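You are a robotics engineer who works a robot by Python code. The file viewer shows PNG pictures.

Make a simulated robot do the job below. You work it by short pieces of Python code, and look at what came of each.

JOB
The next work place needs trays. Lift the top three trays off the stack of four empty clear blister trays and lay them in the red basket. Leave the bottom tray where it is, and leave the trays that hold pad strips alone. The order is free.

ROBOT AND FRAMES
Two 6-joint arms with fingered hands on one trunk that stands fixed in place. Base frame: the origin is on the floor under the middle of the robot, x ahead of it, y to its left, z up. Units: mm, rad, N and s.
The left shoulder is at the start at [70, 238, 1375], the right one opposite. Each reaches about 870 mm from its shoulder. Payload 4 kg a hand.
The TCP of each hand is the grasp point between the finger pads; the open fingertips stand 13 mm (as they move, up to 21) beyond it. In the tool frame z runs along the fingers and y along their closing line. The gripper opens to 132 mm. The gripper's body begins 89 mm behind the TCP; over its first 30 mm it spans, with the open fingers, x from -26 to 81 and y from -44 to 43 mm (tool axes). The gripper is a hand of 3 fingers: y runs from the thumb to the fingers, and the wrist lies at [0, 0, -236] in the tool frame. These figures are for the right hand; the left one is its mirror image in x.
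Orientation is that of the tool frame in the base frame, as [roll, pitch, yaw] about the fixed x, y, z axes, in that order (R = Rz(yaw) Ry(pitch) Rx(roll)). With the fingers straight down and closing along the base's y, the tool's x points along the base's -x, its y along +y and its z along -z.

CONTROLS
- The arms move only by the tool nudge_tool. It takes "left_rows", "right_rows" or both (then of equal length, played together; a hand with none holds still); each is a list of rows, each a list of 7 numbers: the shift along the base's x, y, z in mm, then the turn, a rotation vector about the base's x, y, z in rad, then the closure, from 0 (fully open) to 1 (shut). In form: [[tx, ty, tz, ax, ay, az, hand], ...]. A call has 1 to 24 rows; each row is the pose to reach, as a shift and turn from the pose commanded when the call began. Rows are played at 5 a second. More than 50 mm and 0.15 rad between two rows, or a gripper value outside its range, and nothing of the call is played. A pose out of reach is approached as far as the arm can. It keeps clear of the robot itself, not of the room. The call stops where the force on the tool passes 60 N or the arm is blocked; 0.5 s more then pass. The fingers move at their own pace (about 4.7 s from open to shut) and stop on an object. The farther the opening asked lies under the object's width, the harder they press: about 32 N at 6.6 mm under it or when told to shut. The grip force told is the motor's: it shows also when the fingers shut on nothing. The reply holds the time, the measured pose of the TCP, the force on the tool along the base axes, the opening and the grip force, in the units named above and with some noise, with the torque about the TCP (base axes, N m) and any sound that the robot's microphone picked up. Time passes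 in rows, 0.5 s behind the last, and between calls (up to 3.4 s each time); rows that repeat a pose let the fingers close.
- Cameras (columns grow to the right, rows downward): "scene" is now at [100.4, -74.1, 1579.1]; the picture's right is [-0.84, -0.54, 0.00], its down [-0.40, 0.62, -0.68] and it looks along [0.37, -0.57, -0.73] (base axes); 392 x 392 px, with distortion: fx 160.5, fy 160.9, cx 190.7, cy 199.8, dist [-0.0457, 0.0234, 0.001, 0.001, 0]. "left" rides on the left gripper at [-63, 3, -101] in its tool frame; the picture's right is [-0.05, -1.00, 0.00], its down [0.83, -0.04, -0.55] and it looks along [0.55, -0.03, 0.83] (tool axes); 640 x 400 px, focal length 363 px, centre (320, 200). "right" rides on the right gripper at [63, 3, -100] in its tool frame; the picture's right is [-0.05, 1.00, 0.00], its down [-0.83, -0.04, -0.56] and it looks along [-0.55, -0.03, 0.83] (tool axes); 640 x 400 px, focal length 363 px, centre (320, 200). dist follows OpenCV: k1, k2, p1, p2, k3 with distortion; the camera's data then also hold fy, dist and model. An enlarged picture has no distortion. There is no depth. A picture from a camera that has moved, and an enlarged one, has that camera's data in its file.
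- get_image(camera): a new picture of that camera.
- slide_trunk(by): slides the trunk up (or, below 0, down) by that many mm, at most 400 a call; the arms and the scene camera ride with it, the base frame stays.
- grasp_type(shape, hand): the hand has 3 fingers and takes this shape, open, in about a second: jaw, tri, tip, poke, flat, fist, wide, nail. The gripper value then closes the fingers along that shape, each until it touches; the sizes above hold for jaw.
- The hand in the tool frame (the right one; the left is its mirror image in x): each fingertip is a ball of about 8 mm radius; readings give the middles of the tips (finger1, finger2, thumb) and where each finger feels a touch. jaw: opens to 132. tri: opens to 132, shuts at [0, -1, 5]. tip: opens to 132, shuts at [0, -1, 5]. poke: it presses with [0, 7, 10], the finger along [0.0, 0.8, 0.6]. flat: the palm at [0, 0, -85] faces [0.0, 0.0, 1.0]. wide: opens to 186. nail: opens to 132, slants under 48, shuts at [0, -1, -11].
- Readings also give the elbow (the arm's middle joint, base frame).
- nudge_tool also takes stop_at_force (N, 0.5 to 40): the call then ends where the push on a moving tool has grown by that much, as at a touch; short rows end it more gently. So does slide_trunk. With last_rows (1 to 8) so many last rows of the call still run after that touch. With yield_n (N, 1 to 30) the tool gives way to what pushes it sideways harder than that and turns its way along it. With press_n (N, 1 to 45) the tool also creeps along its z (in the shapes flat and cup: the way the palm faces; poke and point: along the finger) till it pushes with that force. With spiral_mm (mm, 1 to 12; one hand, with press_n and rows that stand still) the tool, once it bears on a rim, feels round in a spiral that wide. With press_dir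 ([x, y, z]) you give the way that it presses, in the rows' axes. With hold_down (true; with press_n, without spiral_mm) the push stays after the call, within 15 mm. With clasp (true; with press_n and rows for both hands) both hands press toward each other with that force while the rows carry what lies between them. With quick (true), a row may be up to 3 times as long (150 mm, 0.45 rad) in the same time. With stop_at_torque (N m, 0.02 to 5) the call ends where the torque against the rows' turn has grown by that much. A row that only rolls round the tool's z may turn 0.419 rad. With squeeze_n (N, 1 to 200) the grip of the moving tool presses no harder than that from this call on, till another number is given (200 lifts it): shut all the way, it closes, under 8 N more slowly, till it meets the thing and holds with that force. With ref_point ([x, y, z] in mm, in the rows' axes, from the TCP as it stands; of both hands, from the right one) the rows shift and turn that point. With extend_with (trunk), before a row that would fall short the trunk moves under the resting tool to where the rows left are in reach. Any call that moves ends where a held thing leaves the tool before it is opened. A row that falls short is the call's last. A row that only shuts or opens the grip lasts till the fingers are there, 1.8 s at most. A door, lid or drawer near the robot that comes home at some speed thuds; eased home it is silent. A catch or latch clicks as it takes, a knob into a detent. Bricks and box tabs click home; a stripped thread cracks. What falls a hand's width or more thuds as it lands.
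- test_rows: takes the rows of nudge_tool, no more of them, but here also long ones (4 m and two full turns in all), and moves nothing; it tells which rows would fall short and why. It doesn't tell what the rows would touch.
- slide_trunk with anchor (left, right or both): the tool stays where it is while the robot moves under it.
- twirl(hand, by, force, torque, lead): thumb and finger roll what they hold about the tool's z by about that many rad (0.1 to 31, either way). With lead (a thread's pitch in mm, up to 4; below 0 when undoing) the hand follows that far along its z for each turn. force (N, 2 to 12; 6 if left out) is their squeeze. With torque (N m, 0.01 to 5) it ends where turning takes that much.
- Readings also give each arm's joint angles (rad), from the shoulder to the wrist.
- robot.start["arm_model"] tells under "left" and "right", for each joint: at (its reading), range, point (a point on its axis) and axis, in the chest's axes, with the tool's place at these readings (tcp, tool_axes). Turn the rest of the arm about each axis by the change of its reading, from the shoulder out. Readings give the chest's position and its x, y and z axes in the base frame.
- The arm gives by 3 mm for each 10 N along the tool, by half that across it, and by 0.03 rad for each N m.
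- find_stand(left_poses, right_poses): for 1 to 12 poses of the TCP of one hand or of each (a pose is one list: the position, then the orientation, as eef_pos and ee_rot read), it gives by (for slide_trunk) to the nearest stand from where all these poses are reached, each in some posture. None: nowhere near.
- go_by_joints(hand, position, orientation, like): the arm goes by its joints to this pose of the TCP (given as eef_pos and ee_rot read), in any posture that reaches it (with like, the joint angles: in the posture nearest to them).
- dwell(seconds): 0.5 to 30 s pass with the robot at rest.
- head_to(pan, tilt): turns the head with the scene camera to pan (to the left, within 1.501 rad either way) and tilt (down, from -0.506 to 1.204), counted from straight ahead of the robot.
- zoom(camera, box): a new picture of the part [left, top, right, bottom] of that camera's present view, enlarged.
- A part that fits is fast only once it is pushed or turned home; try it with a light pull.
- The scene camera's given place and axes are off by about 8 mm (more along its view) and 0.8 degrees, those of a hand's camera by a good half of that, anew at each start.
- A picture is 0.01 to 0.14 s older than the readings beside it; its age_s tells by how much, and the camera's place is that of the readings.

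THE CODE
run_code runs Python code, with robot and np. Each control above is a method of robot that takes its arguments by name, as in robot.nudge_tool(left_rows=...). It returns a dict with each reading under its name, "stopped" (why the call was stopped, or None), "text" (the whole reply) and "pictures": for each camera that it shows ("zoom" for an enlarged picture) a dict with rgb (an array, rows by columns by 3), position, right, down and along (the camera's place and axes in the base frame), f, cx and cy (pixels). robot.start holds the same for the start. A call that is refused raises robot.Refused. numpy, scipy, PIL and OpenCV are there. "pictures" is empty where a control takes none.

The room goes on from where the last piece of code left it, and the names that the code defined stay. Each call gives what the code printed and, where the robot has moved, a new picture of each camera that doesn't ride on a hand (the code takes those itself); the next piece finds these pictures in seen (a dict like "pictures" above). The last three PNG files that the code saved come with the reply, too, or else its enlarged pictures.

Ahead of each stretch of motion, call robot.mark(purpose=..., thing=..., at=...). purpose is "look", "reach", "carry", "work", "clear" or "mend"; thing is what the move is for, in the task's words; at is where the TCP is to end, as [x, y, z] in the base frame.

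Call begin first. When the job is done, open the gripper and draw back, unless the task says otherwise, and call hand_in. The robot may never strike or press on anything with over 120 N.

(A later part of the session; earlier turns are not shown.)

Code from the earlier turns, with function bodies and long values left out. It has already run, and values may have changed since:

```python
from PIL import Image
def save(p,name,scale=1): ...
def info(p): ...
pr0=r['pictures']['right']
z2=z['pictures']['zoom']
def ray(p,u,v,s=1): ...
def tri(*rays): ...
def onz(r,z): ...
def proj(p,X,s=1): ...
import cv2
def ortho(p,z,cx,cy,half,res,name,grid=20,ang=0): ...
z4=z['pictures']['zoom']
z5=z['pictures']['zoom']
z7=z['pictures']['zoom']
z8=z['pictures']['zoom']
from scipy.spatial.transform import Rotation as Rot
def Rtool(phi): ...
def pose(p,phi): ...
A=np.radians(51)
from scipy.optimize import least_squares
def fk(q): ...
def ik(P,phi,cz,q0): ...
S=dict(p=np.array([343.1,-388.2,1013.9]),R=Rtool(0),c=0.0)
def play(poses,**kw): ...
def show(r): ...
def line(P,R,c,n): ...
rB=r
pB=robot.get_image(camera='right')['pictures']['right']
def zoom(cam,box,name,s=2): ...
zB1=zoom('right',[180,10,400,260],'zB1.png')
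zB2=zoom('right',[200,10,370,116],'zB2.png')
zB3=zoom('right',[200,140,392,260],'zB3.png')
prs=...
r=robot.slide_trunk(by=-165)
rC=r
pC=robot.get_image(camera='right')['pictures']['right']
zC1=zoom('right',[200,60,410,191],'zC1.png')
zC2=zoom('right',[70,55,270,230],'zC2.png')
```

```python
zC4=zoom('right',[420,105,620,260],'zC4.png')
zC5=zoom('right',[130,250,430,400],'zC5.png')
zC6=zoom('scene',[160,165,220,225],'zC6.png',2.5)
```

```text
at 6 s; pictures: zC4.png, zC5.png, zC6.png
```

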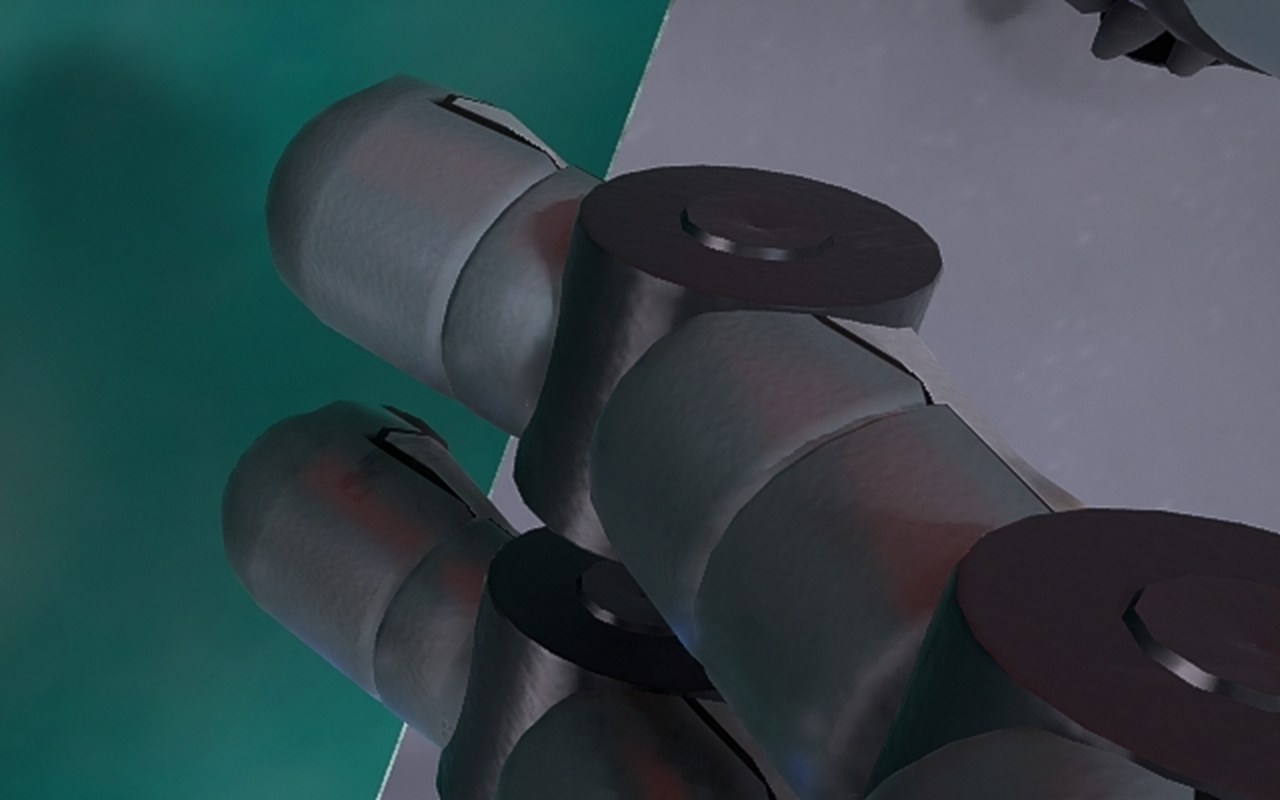

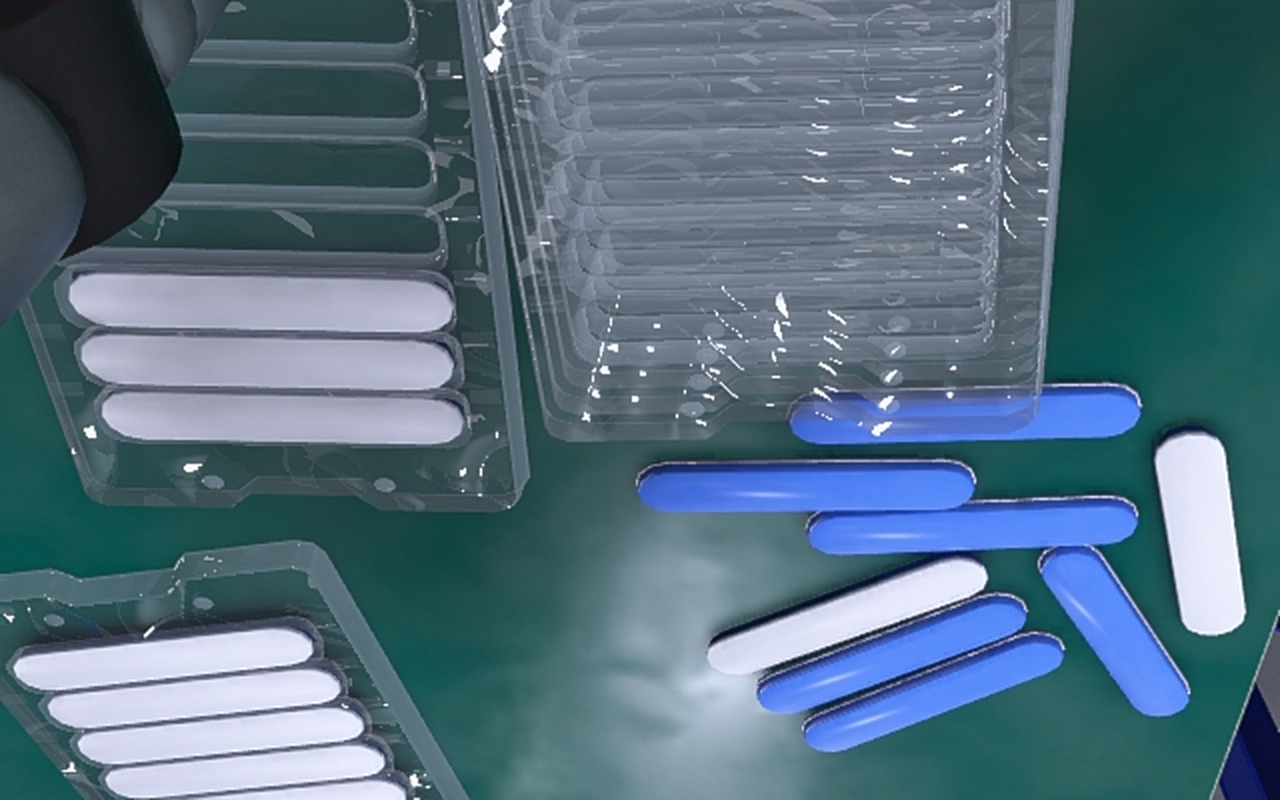

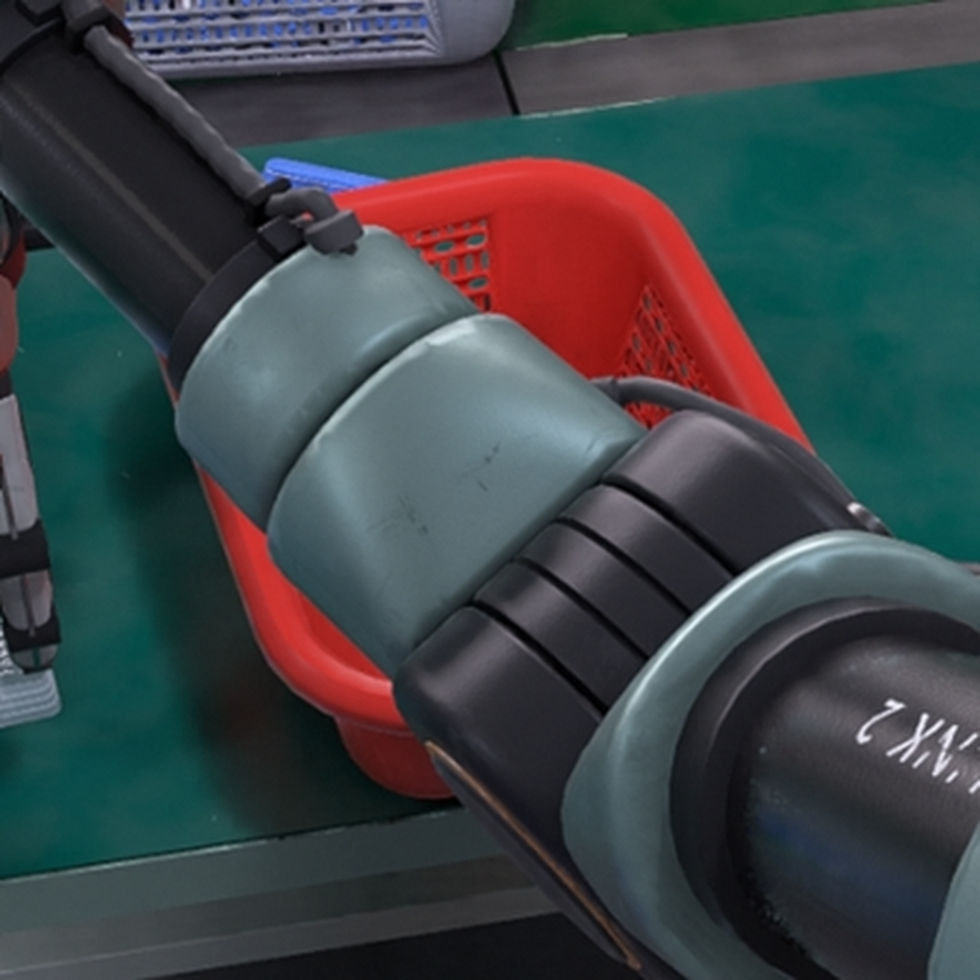

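```python
obs={'nd1':[(z2,692,758),(zB3,196,353),(zC5,213,482)],'nd2':[(z2,765,703),(zB3,368,357),(zC5,384,485)],'nd3':[(z4,346,774),(zB2,110,515),(zC2,484,539)],
'nd4':[(zB2,346,522),(zC2,735,544)],
'top far':[(z5,656,581),(zB3,684,212),(zC5,692,410)],'top near':[(z5,811,443),(zB3,870,205),(zC5,887,405)],'bot far':[(z5,661,476),(zB3,702,158),(zC5,713,329)],'bot near':[(z5,808,336),(zB3,883,151),(zC5,898,324)],
'speck':[(z4,36,583),(zB2,44,13),(zC2,350,36)],
'n1':[(z4,377,293),(zB2,727,103),(zC1,472,143)],'n2':[(z4,415,288),(zB2,763,139),(zC1,525,190)],'n3':[(zB2,918,130),(zC1,759,179)],'n4':[(z4,476,172),(zB2,950,92),(zC1,805,127)],
'd_top1':[(zB2,712,225),(zC1,442,353)],'d_top2':[(zB2,972,218),(zC1,842,342)],'d_bot1':[(zB2,716,190),(zC1,457,272)],'d_bot2':[(zB2,967,177),(zC1,830,255)],
'nb1':[(z4,312,718),(zB2,124,435),(zC2,497,454)],'nb4':[(z4,413,624),(zB2,333,441),(zC2,721,460)],
't2':[(zB2,760,193),(zC1,513,310)],'t3':[(zB2,922,187),(zC1,768,302)]}
for k,v in obs.items():
    x,e=tri(*[ray(*a,2) for a in v]); print(k,x,np.array(e))
def toolpose(r): return np.array(r['right_eef_pos']),Rot.from_euler('xyz',r['right_ee_rot']).as_matrix()
Rc=np.array([[-0.052,0.999,0.0],[-0.831,-0.044,-0.555],[-0.554,-0.028,0.832]]).T; tc=np.array([63,3.4,-100.6])
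for p,r in((pr0,robot.start),(pB,rB),(pC,rC),(zC1,rC)):
    T,R=toolpose(r); print(R.T@(np.array(p['position'])-T), np.round(R.T@np.array(p['along']),4).tolist())
def drawballs(p,tips,name,s=2,dt=np.zeros(3)):
    im=cv2.resize(np.asarray(p['rgb']).astype(np.uint8),None,fx=s,fy=s,interpolation=cv2.INTER_CUBIC)
    for t in tips:
        c=Rc.T@(np.array(t)-tc-dt);D=np.linalg.norm(c);n=c/D
        e1=np.cross(n,[0,1,0]);e1/=np.linalg.norm(e1);e2=np.cross(n,e1);a=np.arcsin(8/D)
        pts=[n*np.cos(a)+np.sin(a)*(e1*np.cos(k)+e2*np.sin(k)) for k in np.linspace(0,6.283,60)]
        uv=np.array([[(p['cx']+p['f']*q[0]/q[2])*s,(p['cy']+p['f']*q[1]/q[2])*s] for q in pts]).astype(np.int32)
        cv2.polylines(im,[uv],True,(255,255,0),1)
    Image.fromarray(im).save(name)
drawballs(pC,[[12,49.5,5],[-12,49.5,5],[0,-50.8,4.4]],'d1.png')
drawballs(pr0,[[12,74,5],[-12,74,5],[0,-75,4.4]],'d0.png')
```

```text
nd1 [ 733.41 -424.78  757.24] [1.35 0.39 1.04]
nd2 [ 714.57 -405.97  756.71] [1.26 0.24 1.15]
nd3 [ 652.84 -509.6   756.52] [1.47 0.16 1.46]
nd4 [ 631.94 -491.08  760.76] [0.27 0.27]
top far [ 654.26 -397.02  769.98] [1.53 0.34 1.21]
top near [ 633.82 -379.48  769.71] [1.28 0.11 1.21]
bot far [ 651.85 -396.37  756.24] [1.28 0.11 1.25]
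bot near [ 631.14 -379.17  756.22] [1.33 0.05 1.35]
speck [ 619.53 -547.63  750.49] [1.06 0.41 1.43]
n1 [ 571.42 -492.65  750.75] [1.16 0.31 1.46]
n2 [ 570.96 -487.6   750.73] [1.25 0.26 1.45]
n3 [ 556.61 -478.29  762.  ] [0.09 0.09]
n4 [ 552.86 -477.21  750.43] [1.03 0.38 1.39]
d_top1 [ 576.63 -487.19  776.46] [0.16 0.16]
d_top2 [ 556.74 -470.19  776.47] [0.19 0.19]
d_bot1 [ 575.79 -488.33  764.98] [0.19 0.19]
d_bot2 [ 555.57 -472.04  765.92] [0.25 0.25]
nb1 [ 646.61 -514.23  751.51] [1.38 0.1  1.45]
nb4 [ 629.58 -497.55  751.14] [1.15 0.3  1.42]
t2 [ 570.8  -486.28  777.55] [0.06 0.06]
t3 [ 558.3  -475.88  777.97] [0.04 0.04]
[  62.79    3.96 -100.93] [-0.5543, -0.0296, 0.8318]
[  62.41    3.05 -101.9 ] [-0.5539, -0.029, 0.8321]
[  62.65    3.44 -101.19] [-0.555, -0.0298, 0.8313]
[  62.65    3.44 -101.19] [-0.555, -0.0298, 0.8313]
at 6 s; pictures: d1.png, d0.png
```

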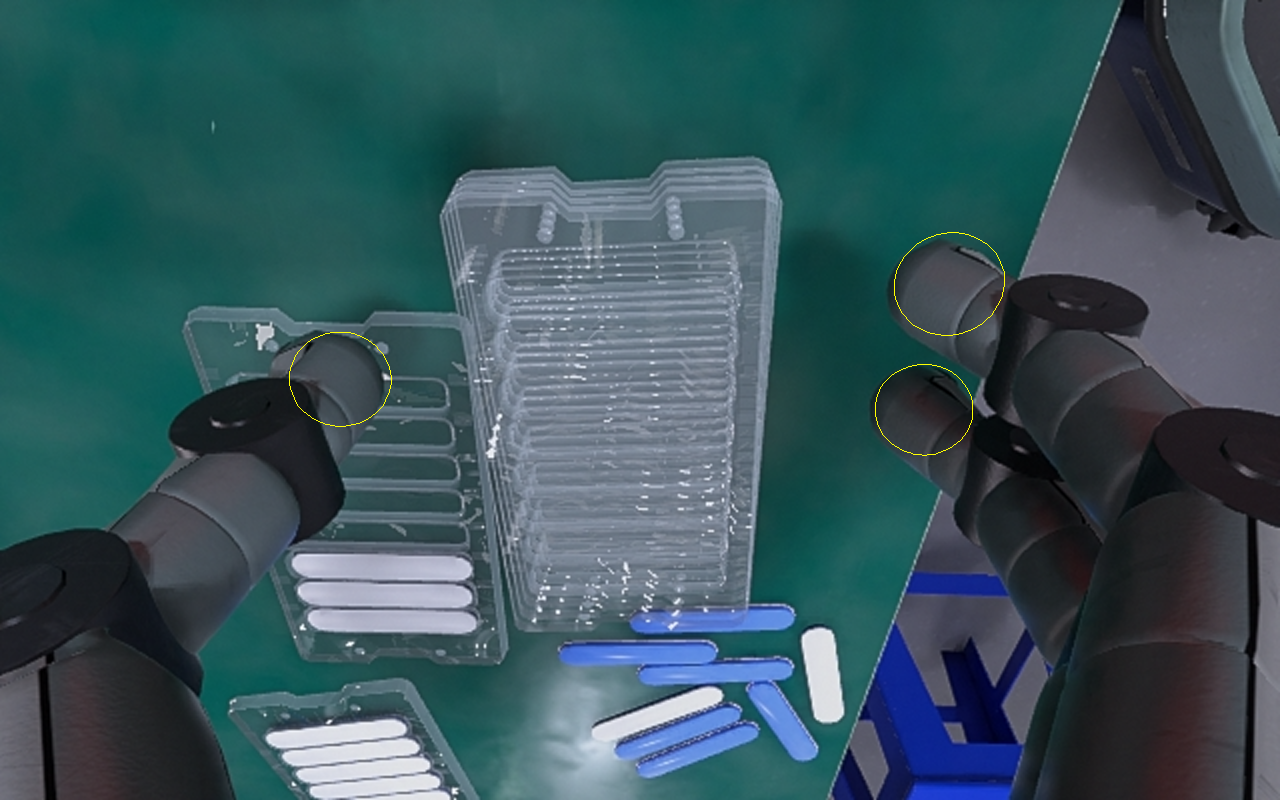

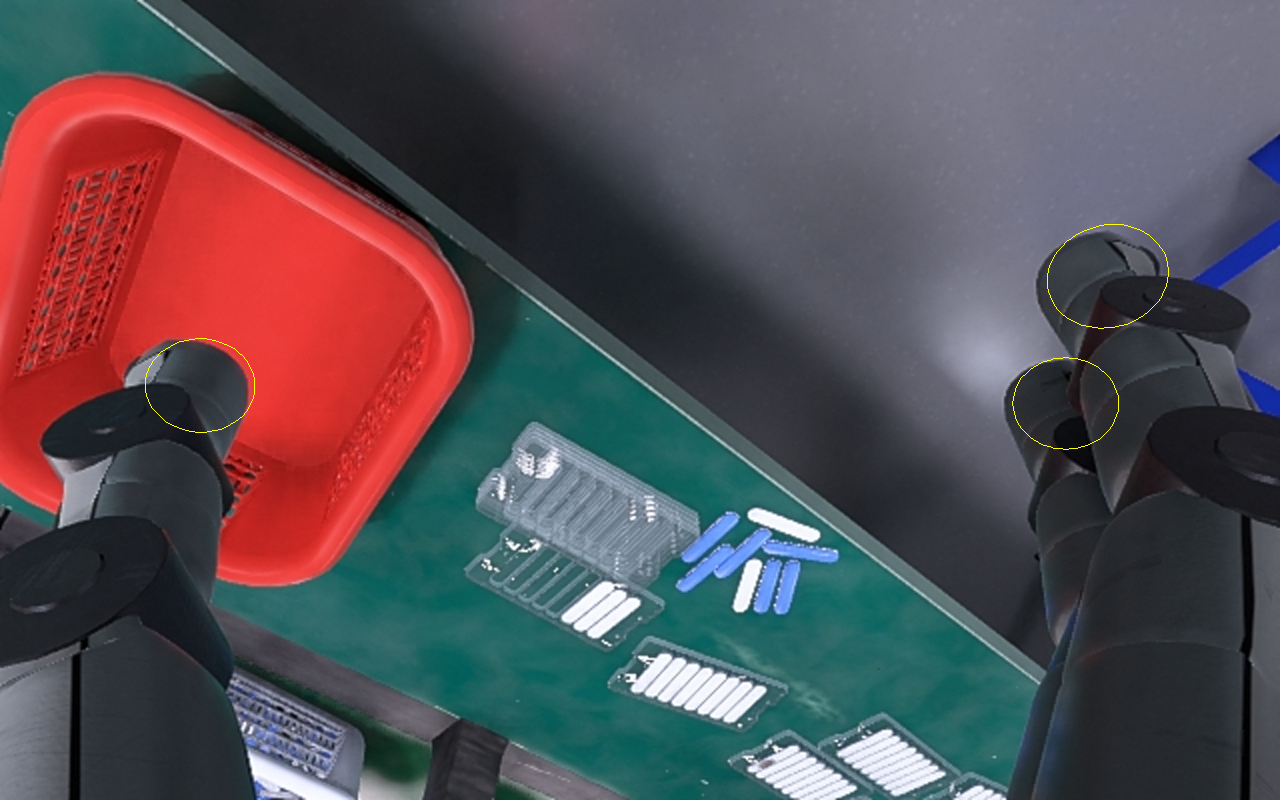

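```python
def campose(p): return np.array(p['position'],float),np.array([p['right'],p['down'],p['along']],float).T
views=[pr0,pB,pC]
def vid(p): return int(np.argmin([np.linalg.norm(np.array(p['position'])-np.array(v['position'])) for v in views]))
Rc=Rot.from_matrix([toolpose(r)[1].T@campose(p)[1] for p,r in((pr0,robot.start),(pB,rB),(pC,rC))]).mean().as_matrix(); tc=np.array([62.8,3.3,-100.9])
def camdir(p,u,v,s=2):
    d=np.array([((u+.5)/s-p['cx'])/p['f'],((v+.5)/s-p['cy'])/p['f'],1]);return d/np.linalg.norm(d)
sil=[([12,49.5,5.2],zC4,[(266,210),(280,150),(325,105),(282,283)]),([-12,49.5,5.2],zC4,[(221,515),(236,463),(280,420),(238,580)]),([0,-50.9,4.5],zC2,[(742,625),(722,565),(665,520)]),
([12.3,74,5.2],z7,[(630,220),(650,158),(720,105),(645,288)]),([-12.2,74,5.2],z7,[(544,535),(560,488),(615,447)]),([0,-75.2,4.5],z8,[(343,490),(325,443),(280,419)])]
groups={'table':['speck','n1','n2','n3','n4','nb1','nb4'],'d1':['nd1','nd2','nd3','nd4','bot far','bot near','d_bot1','d_bot2'],'d4':['top far','top near','d_top1','d_top2'],'top':['t2','t3']}
def bundle(verbose=True):
    keys=list(obs);X0=np.array([tri(*[ray(*a,2) for a in obs[k]])[0] for k in keys]);nv=len(views);gk=list(groups)
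    def un(x): return x[:3],x[3:6],x[6:6+6*nv].reshape(nv,6),x[6+6*nv:6+6*nv+len(gk)],x[6+6*nv+len(gk):].reshape(-1,3)
    def f(x):
        dt,dr,dv,gz,X=un(x);dR=Rot.from_rotvec(dr/1000).as_matrix()
        res=[dt/3,dr/6,(dv[:,:3]/0.5).ravel(),(dv[:,3:]/1.0).ravel()]
        for k,P in zip(keys,X):
            for p,u,v in obs[k]:
                i=vid(p);o,R=campose(p);o=o+R@dt+dv[i,:3];R=Rot.from_rotvec(dv[i,3:]/1000).as_matrix()@R@dR
                q=R.T@(P-o);q/=np.linalg.norm(q);res.append((q-camdir(p,u,v))/0.0006)
        for c,p,pts in sil:
            q=dR.T@(Rc.T@(np.array(c)-tc)-dt)
            res.append(np.array([np.linalg.norm(np.cross(q,camdir(p,*uv)))-8 for uv in pts])/0.8)
        for g,zz in zip(gk,gz): res.append(np.array([X[keys.index(k),2]-zz for k in groups[g]])/0.25)
        return np.concatenate(res)
    s=least_squares(f,np.r_[np.zeros(6+6*nv),[750,755,769,770][:len(gk)],X0.ravel()])
    dt,dr,dv,gz,X=un(s.x);sd=np.sqrt(np.diag(np.linalg.inv(s.jac.T@s.jac)))
    print('cost',s.cost,'dt',dt,sd[:3],'dr',dr,sd[3:6]);print(dv);print(dict(zip(gk,gz)),sd[6+6*nv:6+6*nv+4])
    if verbose:
        for k,P in zip(keys,X):print(k,P)
    return dt,dr,dv,gz,dict(zip(keys,X))
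dt,dr,dv,gz,PX=bundle()
def fix(p,usev=True):
    o,R=campose(p);i=vid(p);d=dv[i] if usev and np.linalg.norm(o-np.array(views[i]['position']))<2 else np.zeros(6)
    o=o+R@dt+d[:3];R=Rot.from_rotvec(d[3:]/1000).as_matrix()@R@Rot.from_rotvec(dr/1000).as_matrix()
    q=dict(p);q.update(position=o,right=R[:,0],down=R[:,1],along=R[:,2],cx=p['cx']-.5,cy=p['cy']-.5);return q
T=np.array(rC['right_eef_pos'])
ortho(fix(pC),gz[0],T[0],T[1],70,0.14,'o1.png',10,A)
ortho(fix(pC),gz[0]+13.7,T[0],T[1],120,0.22,'o2.png',10,A)
```

```text
cost 8.526255925967398 dt [ 1.25 -1.58 -0.4 ] [0.41 0.39 0.63] dr [-3.31  0.59  0.45] [1.79 2.13 2.83]
[[ 0.09 -0.12  0.14  0.04 -0.07 -0.22]
 [ 0.27  0.22  0.05  0.27 -0.59 -0.12]
 [-0.35 -0.1  -0.19 -0.23  0.51  0.27]]
{'table': np.float64(751.7039310526732), 'd1': np.float64(756.4647550816624), 'd4': np.float64(769.6298085663632), 'top': np.float64(769.8028855531157)} [0.91 0.92 0.88 1.16]
nd1 [ 733.57 -423.44  756.53]
nd2 [ 714.24 -404.74  756.46]
nd3 [ 651.85 -508.62  756.5 ]
nd4 [ 632.36 -490.03  756.45]
top far [ 653.7  -395.73  769.67]
top near [ 632.97 -378.3   769.65]
bot far [ 650.94 -395.32  756.38]
bot near [ 630.2  -378.11  756.42]
speck [ 617.72 -546.43  751.74]
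n1 [ 570.01 -491.74  751.73]
n2 [ 569.59 -486.74  751.69]
n3 [ 556.43 -475.95  751.71]
n4 [ 551.49 -476.46  751.62]
d_top1 [ 576.67 -485.74  769.6 ]
d_top2 [ 556.13 -468.19  769.59]
d_bot1 [ 576.14 -486.69  756.47]
d_bot2 [ 555.3  -469.57  756.49]
nb1 [ 645.45 -513.27  751.74]
nb4 [ 628.22 -496.67  751.69]
t2 [ 570.89 -484.67  769.8 ]
t3 [ 557.94 -473.72  769.81]
at 6 s; pictures: o1.png, o2.png
```

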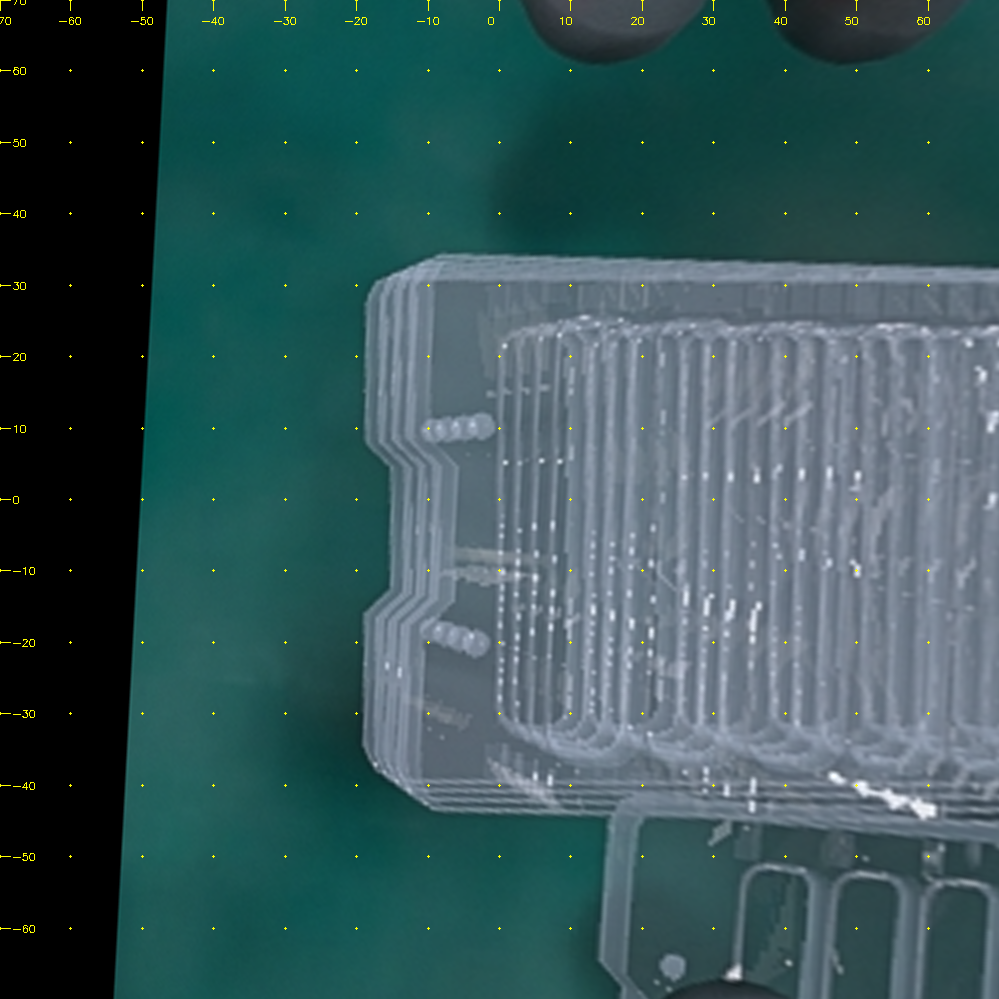

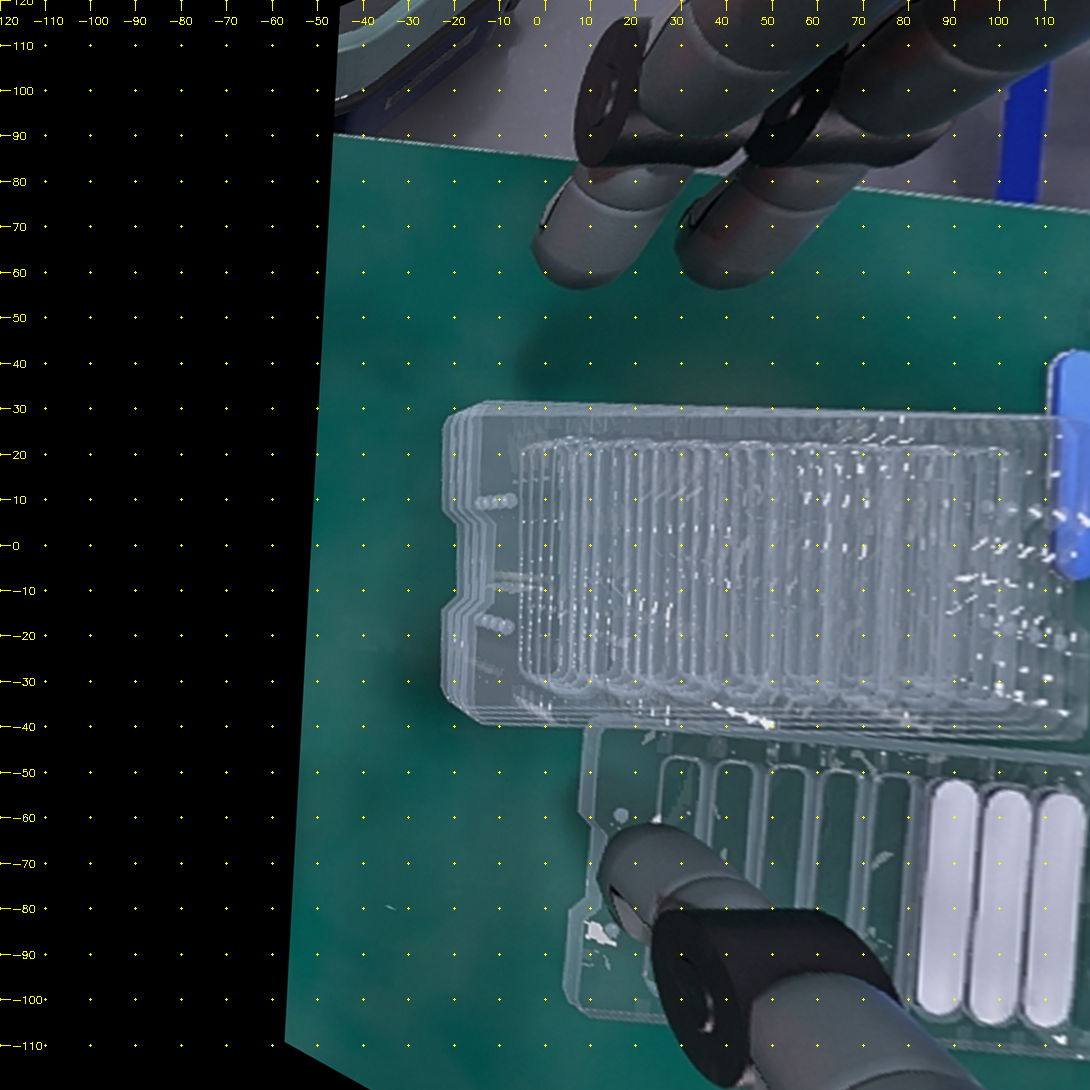

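```python
S['p']=np.array([569.6,-467.0,812.2])
G=np.array([574.4,-467.1,765.0])
robot.mark(purpose='reach',thing='top three trays of the stack of empty blister trays',at=G.tolist())
zs=[807,797,787,778,772,769,767.5,766.5,765.7,765,764.3,763.6,762.9,762.2]
fr=[.3,.8,1]+[1]*20
poses=[(np.r_[S['p'][:2]+f*(G[:2]-S['p'][:2]),z],Rtool(51-0.7*f),0.36) for z,f in zip(zs,fr)]
r=play(poses,stop_at_force=2.0); rD=r
pD=robot.get_image(camera='right')['pictures']['right']; save(pD,'pD.png',2); print(info(pD))
zD3=zoom('scene',[135,185,175,225],'zD3.png',2.5)
```

```text
stopped: stopped in row 11 (right hand): the force on the tool changed by as much as was asked; the commanded pose now lies on the row's line, as far along as the tool got
time_s: 9.0
right_eef_pos: [575.5, -466.8, 764.9]
right_ee_rot: [3.135, 0.001, -2.26]
right_force: [0.9, -0.8, 0.9]
right_ft_torque: [0.02, 0.05, 0.01]
right_gripper_width: 83.6
right_finger_force: 0.0
right_shape: jaw
right_fingertips: [[11.6, 49.0, 5.3], [-12.1, 49.8, 5.3], [-0.9, -51.5, 5.0]]
right_touch: [[11.1, 52.2, 13.6], [-12.0, 52.0, 14.3], -]
right_joint angles: [0.653, 0.454, 0.0, 0.97, 0.36, -1.672, -2.704]
right_elbow: [265.9, -378.6, 1000.0]
right joints allow a turn about the tool's z of: [5.585, -0.175]
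trunk travel left (down, up): [-656.0, 284.0]
chest position: [3.9, -0.9, 1209.2]
chest axes: [[1.0, 0.0, -0.0029], [0.0, 1.0, 0.0006], [0.0029, -0.0006, 1.0]]
head pan, tilt: [-0.995, 0.824]
stopped in row 11 (right hand): the force on the tool changed by as much as was asked; the commanded pose now lies on the row's line, as far along as the tool got
{'position': [531.3, -513.6, 865.2], 'right': [-0.737, 0.676, 0.007], 'down': [0.566, 0.611, 0.554], 'along': [0.37, 0.412, -0.833], 'f': 363.1, 'cx': 320.0, 'cy': 200.0, 'age_s': 0.032, 'rgb': (400, 640, 3)}
at 9 s; pictures: scene, pD.png, zD3.png
```

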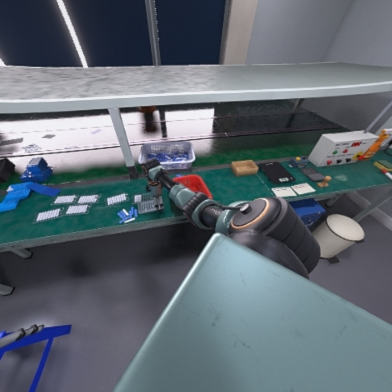

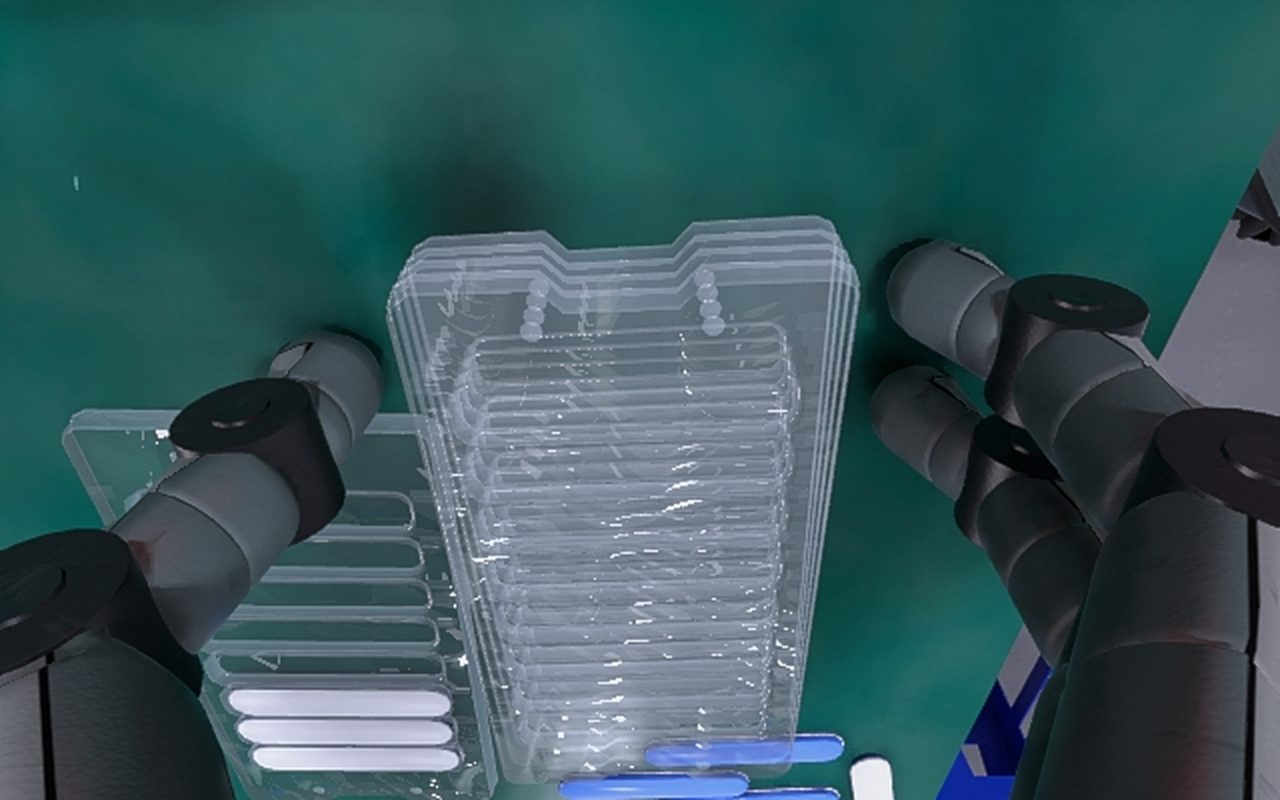

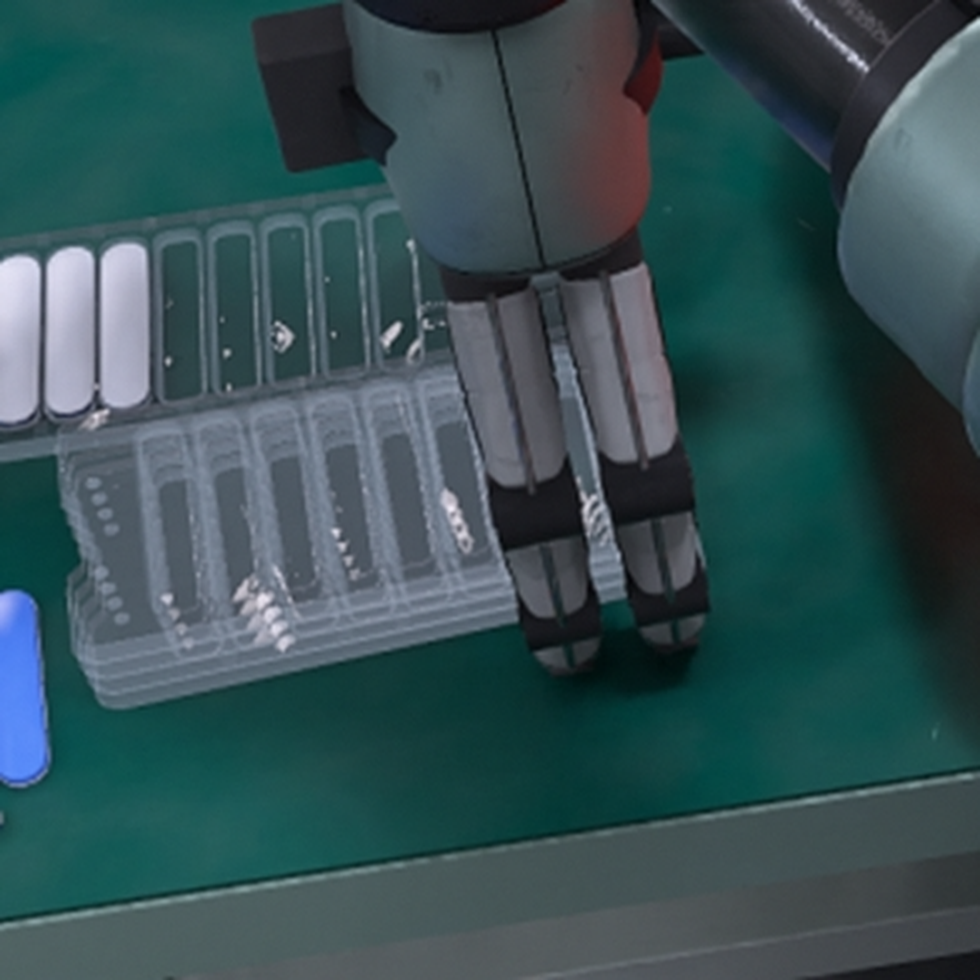

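```python
zD1=zoom('right',[170,90,470,277],'zD1.png')
zD2=zoom('right',[20,70,260,250],'zD2.png')
```

```text
at 9 s; pictures: zD1.png, zD2.png
```

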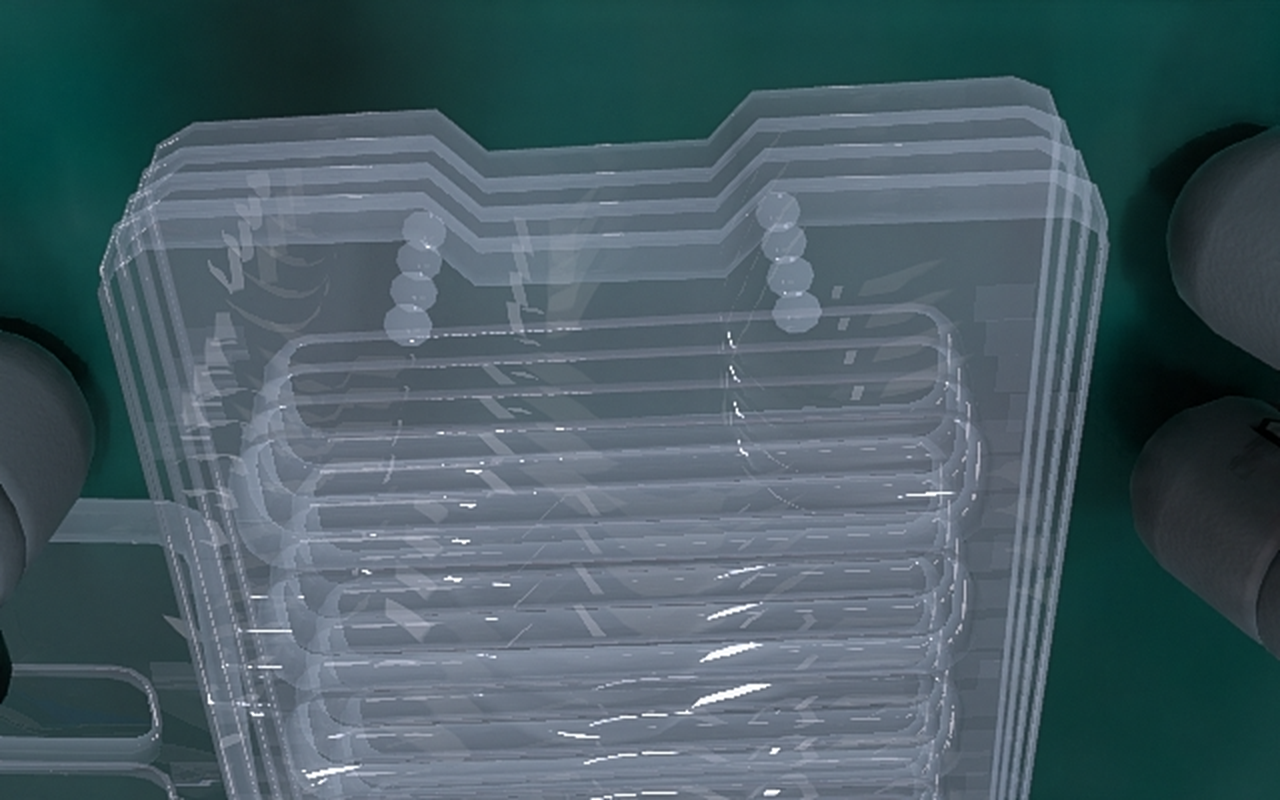

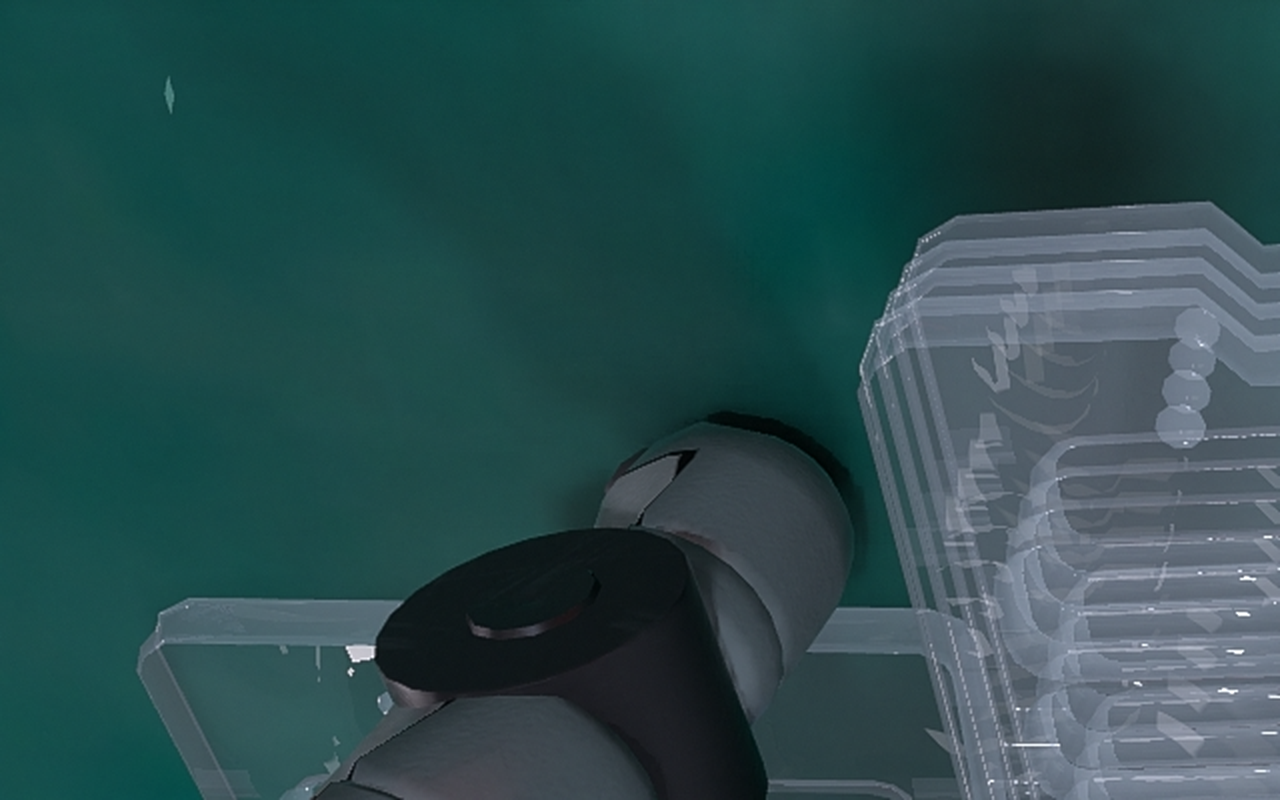

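```python
views.append(pD)
for k,a in {'speck':(zD2,169,95),'n1':(zD1,437,109),'n2':(zD1,487,151),'n3':(zD1,708,140),'n4':(zD1,752,91),'d_top1':(zD1,407,326),'d_top2':(zD1,797,313),'d_bot1':(zD1,424,230),'d_bot2':(zD1,777,211),'t2':(zD1,473,286),'t3':(zD1,725,276)}.items(): obs[k].append(a)
dt,dr,dv,gz,PX=bundle(False)
q=fix(pD);o,Rw=campose(q)
Rct=Rc@Rot.from_rotvec(dr/1000).as_matrix(); tct=tc+Rc@dt
Rt=Rw@Rct.T; Tt=o-Rt@tct; print('tool',Tt,Rot.from_matrix(Rt).as_euler('xyz').tolist())
for t in ([12,49.5,5.2],[-12,49.5,5.2],[0,-50.9,4.5]): print('tip height',(Tt+Rt@t)[2]-gz[0])
for k in ['n1','n4','d_bot1','d_bot2','d_top1','d_top2','bot far','bot near','top far','top near']: print(k,Rt.T@(PX[k]-Tt))
ortho(q,gz[0]+8.5,Tt[0],Tt[1],70,0.14,'o1.png',10,np.radians(50.5))
```

```text
cost 13.942957540665173 dt [ 1.26 -1.44 -0.39] [0.39 0.37 0.63] dr [-2.12  0.28  1.35] [1.61 1.96 2.74]
[[ 0.06 -0.17  0.19 -0.12 -0.15 -0.2 ]
 [ 0.11  0.18 -0.01  0.18 -0.33 -0.03]
 [-0.73 -0.31 -0.26 -0.14  0.78  0.38]
 [ 0.56  0.31  0.07  0.02 -0.34 -0.3 ]]
{'table': np.float64(751.545350844896), 'd1': np.float64(756.1817390147874), 'd4': np.float64(769.5280345723052), 'top': np.float64(769.5551416975156)} [0.76 0.76 0.73 0.82]
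tool [ 573.73 -466.61  764.27] [3.134771572975569, -0.0013811783138946154, -2.26025104864374]
tip height 7.875489434854785
tip height 7.843933570814102
tip height 7.875858749680447
n1 [ 22.21 -12.97  12.64]
n4 [22.2  11.01 12.93]
d_bot1 [ 14.39 -14.47   8.04]
d_bot2 [14.41 12.49  8.2 ]
d_top1 [ 13.35 -14.22  -5.32]
d_top2 [12.84 12.85 -5.18]
bot far [-103.67  -14.18    7.9 ]
bot near [-103.78   12.78    8.03]
top far [-105.01  -16.46   -5.53]
top near [-105.3    10.61   -5.33]
at 9 s; pictures: o1.png
```

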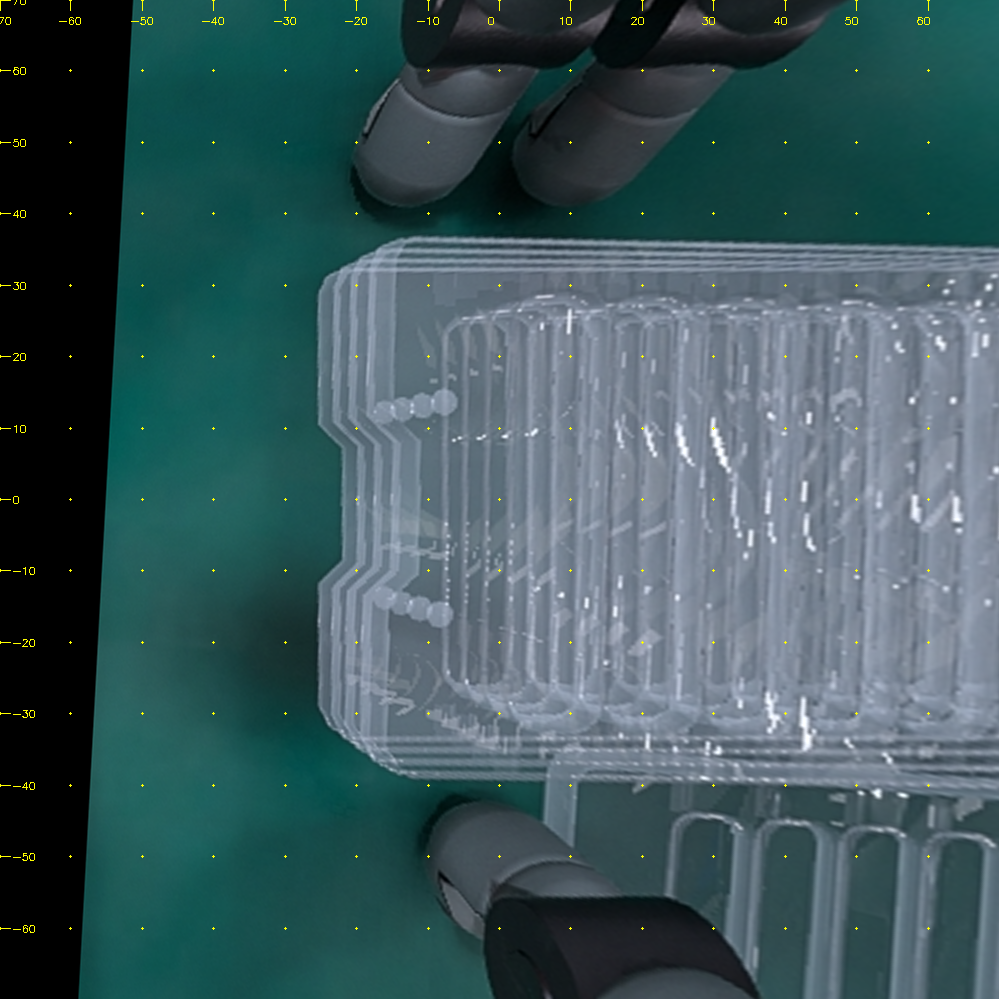

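```python
S['p']=np.array([574.4,-466.8,764.4]); S['R']=Rtool(50.4)
P=S['p']+[0,0,0.8]
r=play([(P,S['R'],0.38),(P,S['R'],1.0)],squeeze_n=4); rE=r
pE=robot.get_image(camera='right')['pictures']['right']; save(pE,'pE.png',2); print(info(pE))
zE1=zoom('right',[170,90,470,277],'zE1.png')
zE3=zoom('scene',[135,185,175,225],'zE3.png',2.5)
```

```text
stopped: None
time_s: 10.7
right_eef_pos: [575.1, -466.8, 764.4]
right_ee_rot: [3.135, -0.002, -2.26]
right_force: [0.3, 0.3, 0.1]
right_ft_torque: [0.01, -0.03, 0.01]
right_gripper_width: 67.1
right_finger_force: 4.3
right_shape: jaw
right_fingertips: [[12.5, 40.2, 4.6], [-11.5, 39.8, 5.4], [0.5, -45.1, 4.0]]
right_touch: [[10.7, 33.2, 5.3], [-12.5, 33.2, 5.1], [-0.8, -37.8, 3.3]]
right_joint angles: [0.653, 0.452, 0.0, 0.972, 0.358, -1.672, -2.702]
right_elbow: [265.9, -378.6, 1000.0]
right joints allow a turn about the tool's z of: [5.585, -0.175]
trunk travel left (down, up): [-656.0, 284.0]
chest position: [4.0, -1.1, 1209.2]
chest axes: [[1.0, 0.0, -0.003], [0.0, 1.0, 0.0007], [0.003, -0.0007, 1.0]]
head pan, tilt: [-0.995, 0.824]
{'position': [531.8, -513.3, 865.7], 'right': [-0.737, 0.676, 0.006], 'down': [0.565, 0.612, 0.553], 'along': [0.37, 0.411, -0.833], 'f': 363.1, 'cx': 320.0, 'cy': 200.0, 'age_s': 0.026, 'rgb': (400, 640, 3)}
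at 11 s; pictures: scene, pE.png, zE1.png, zE3.png
```

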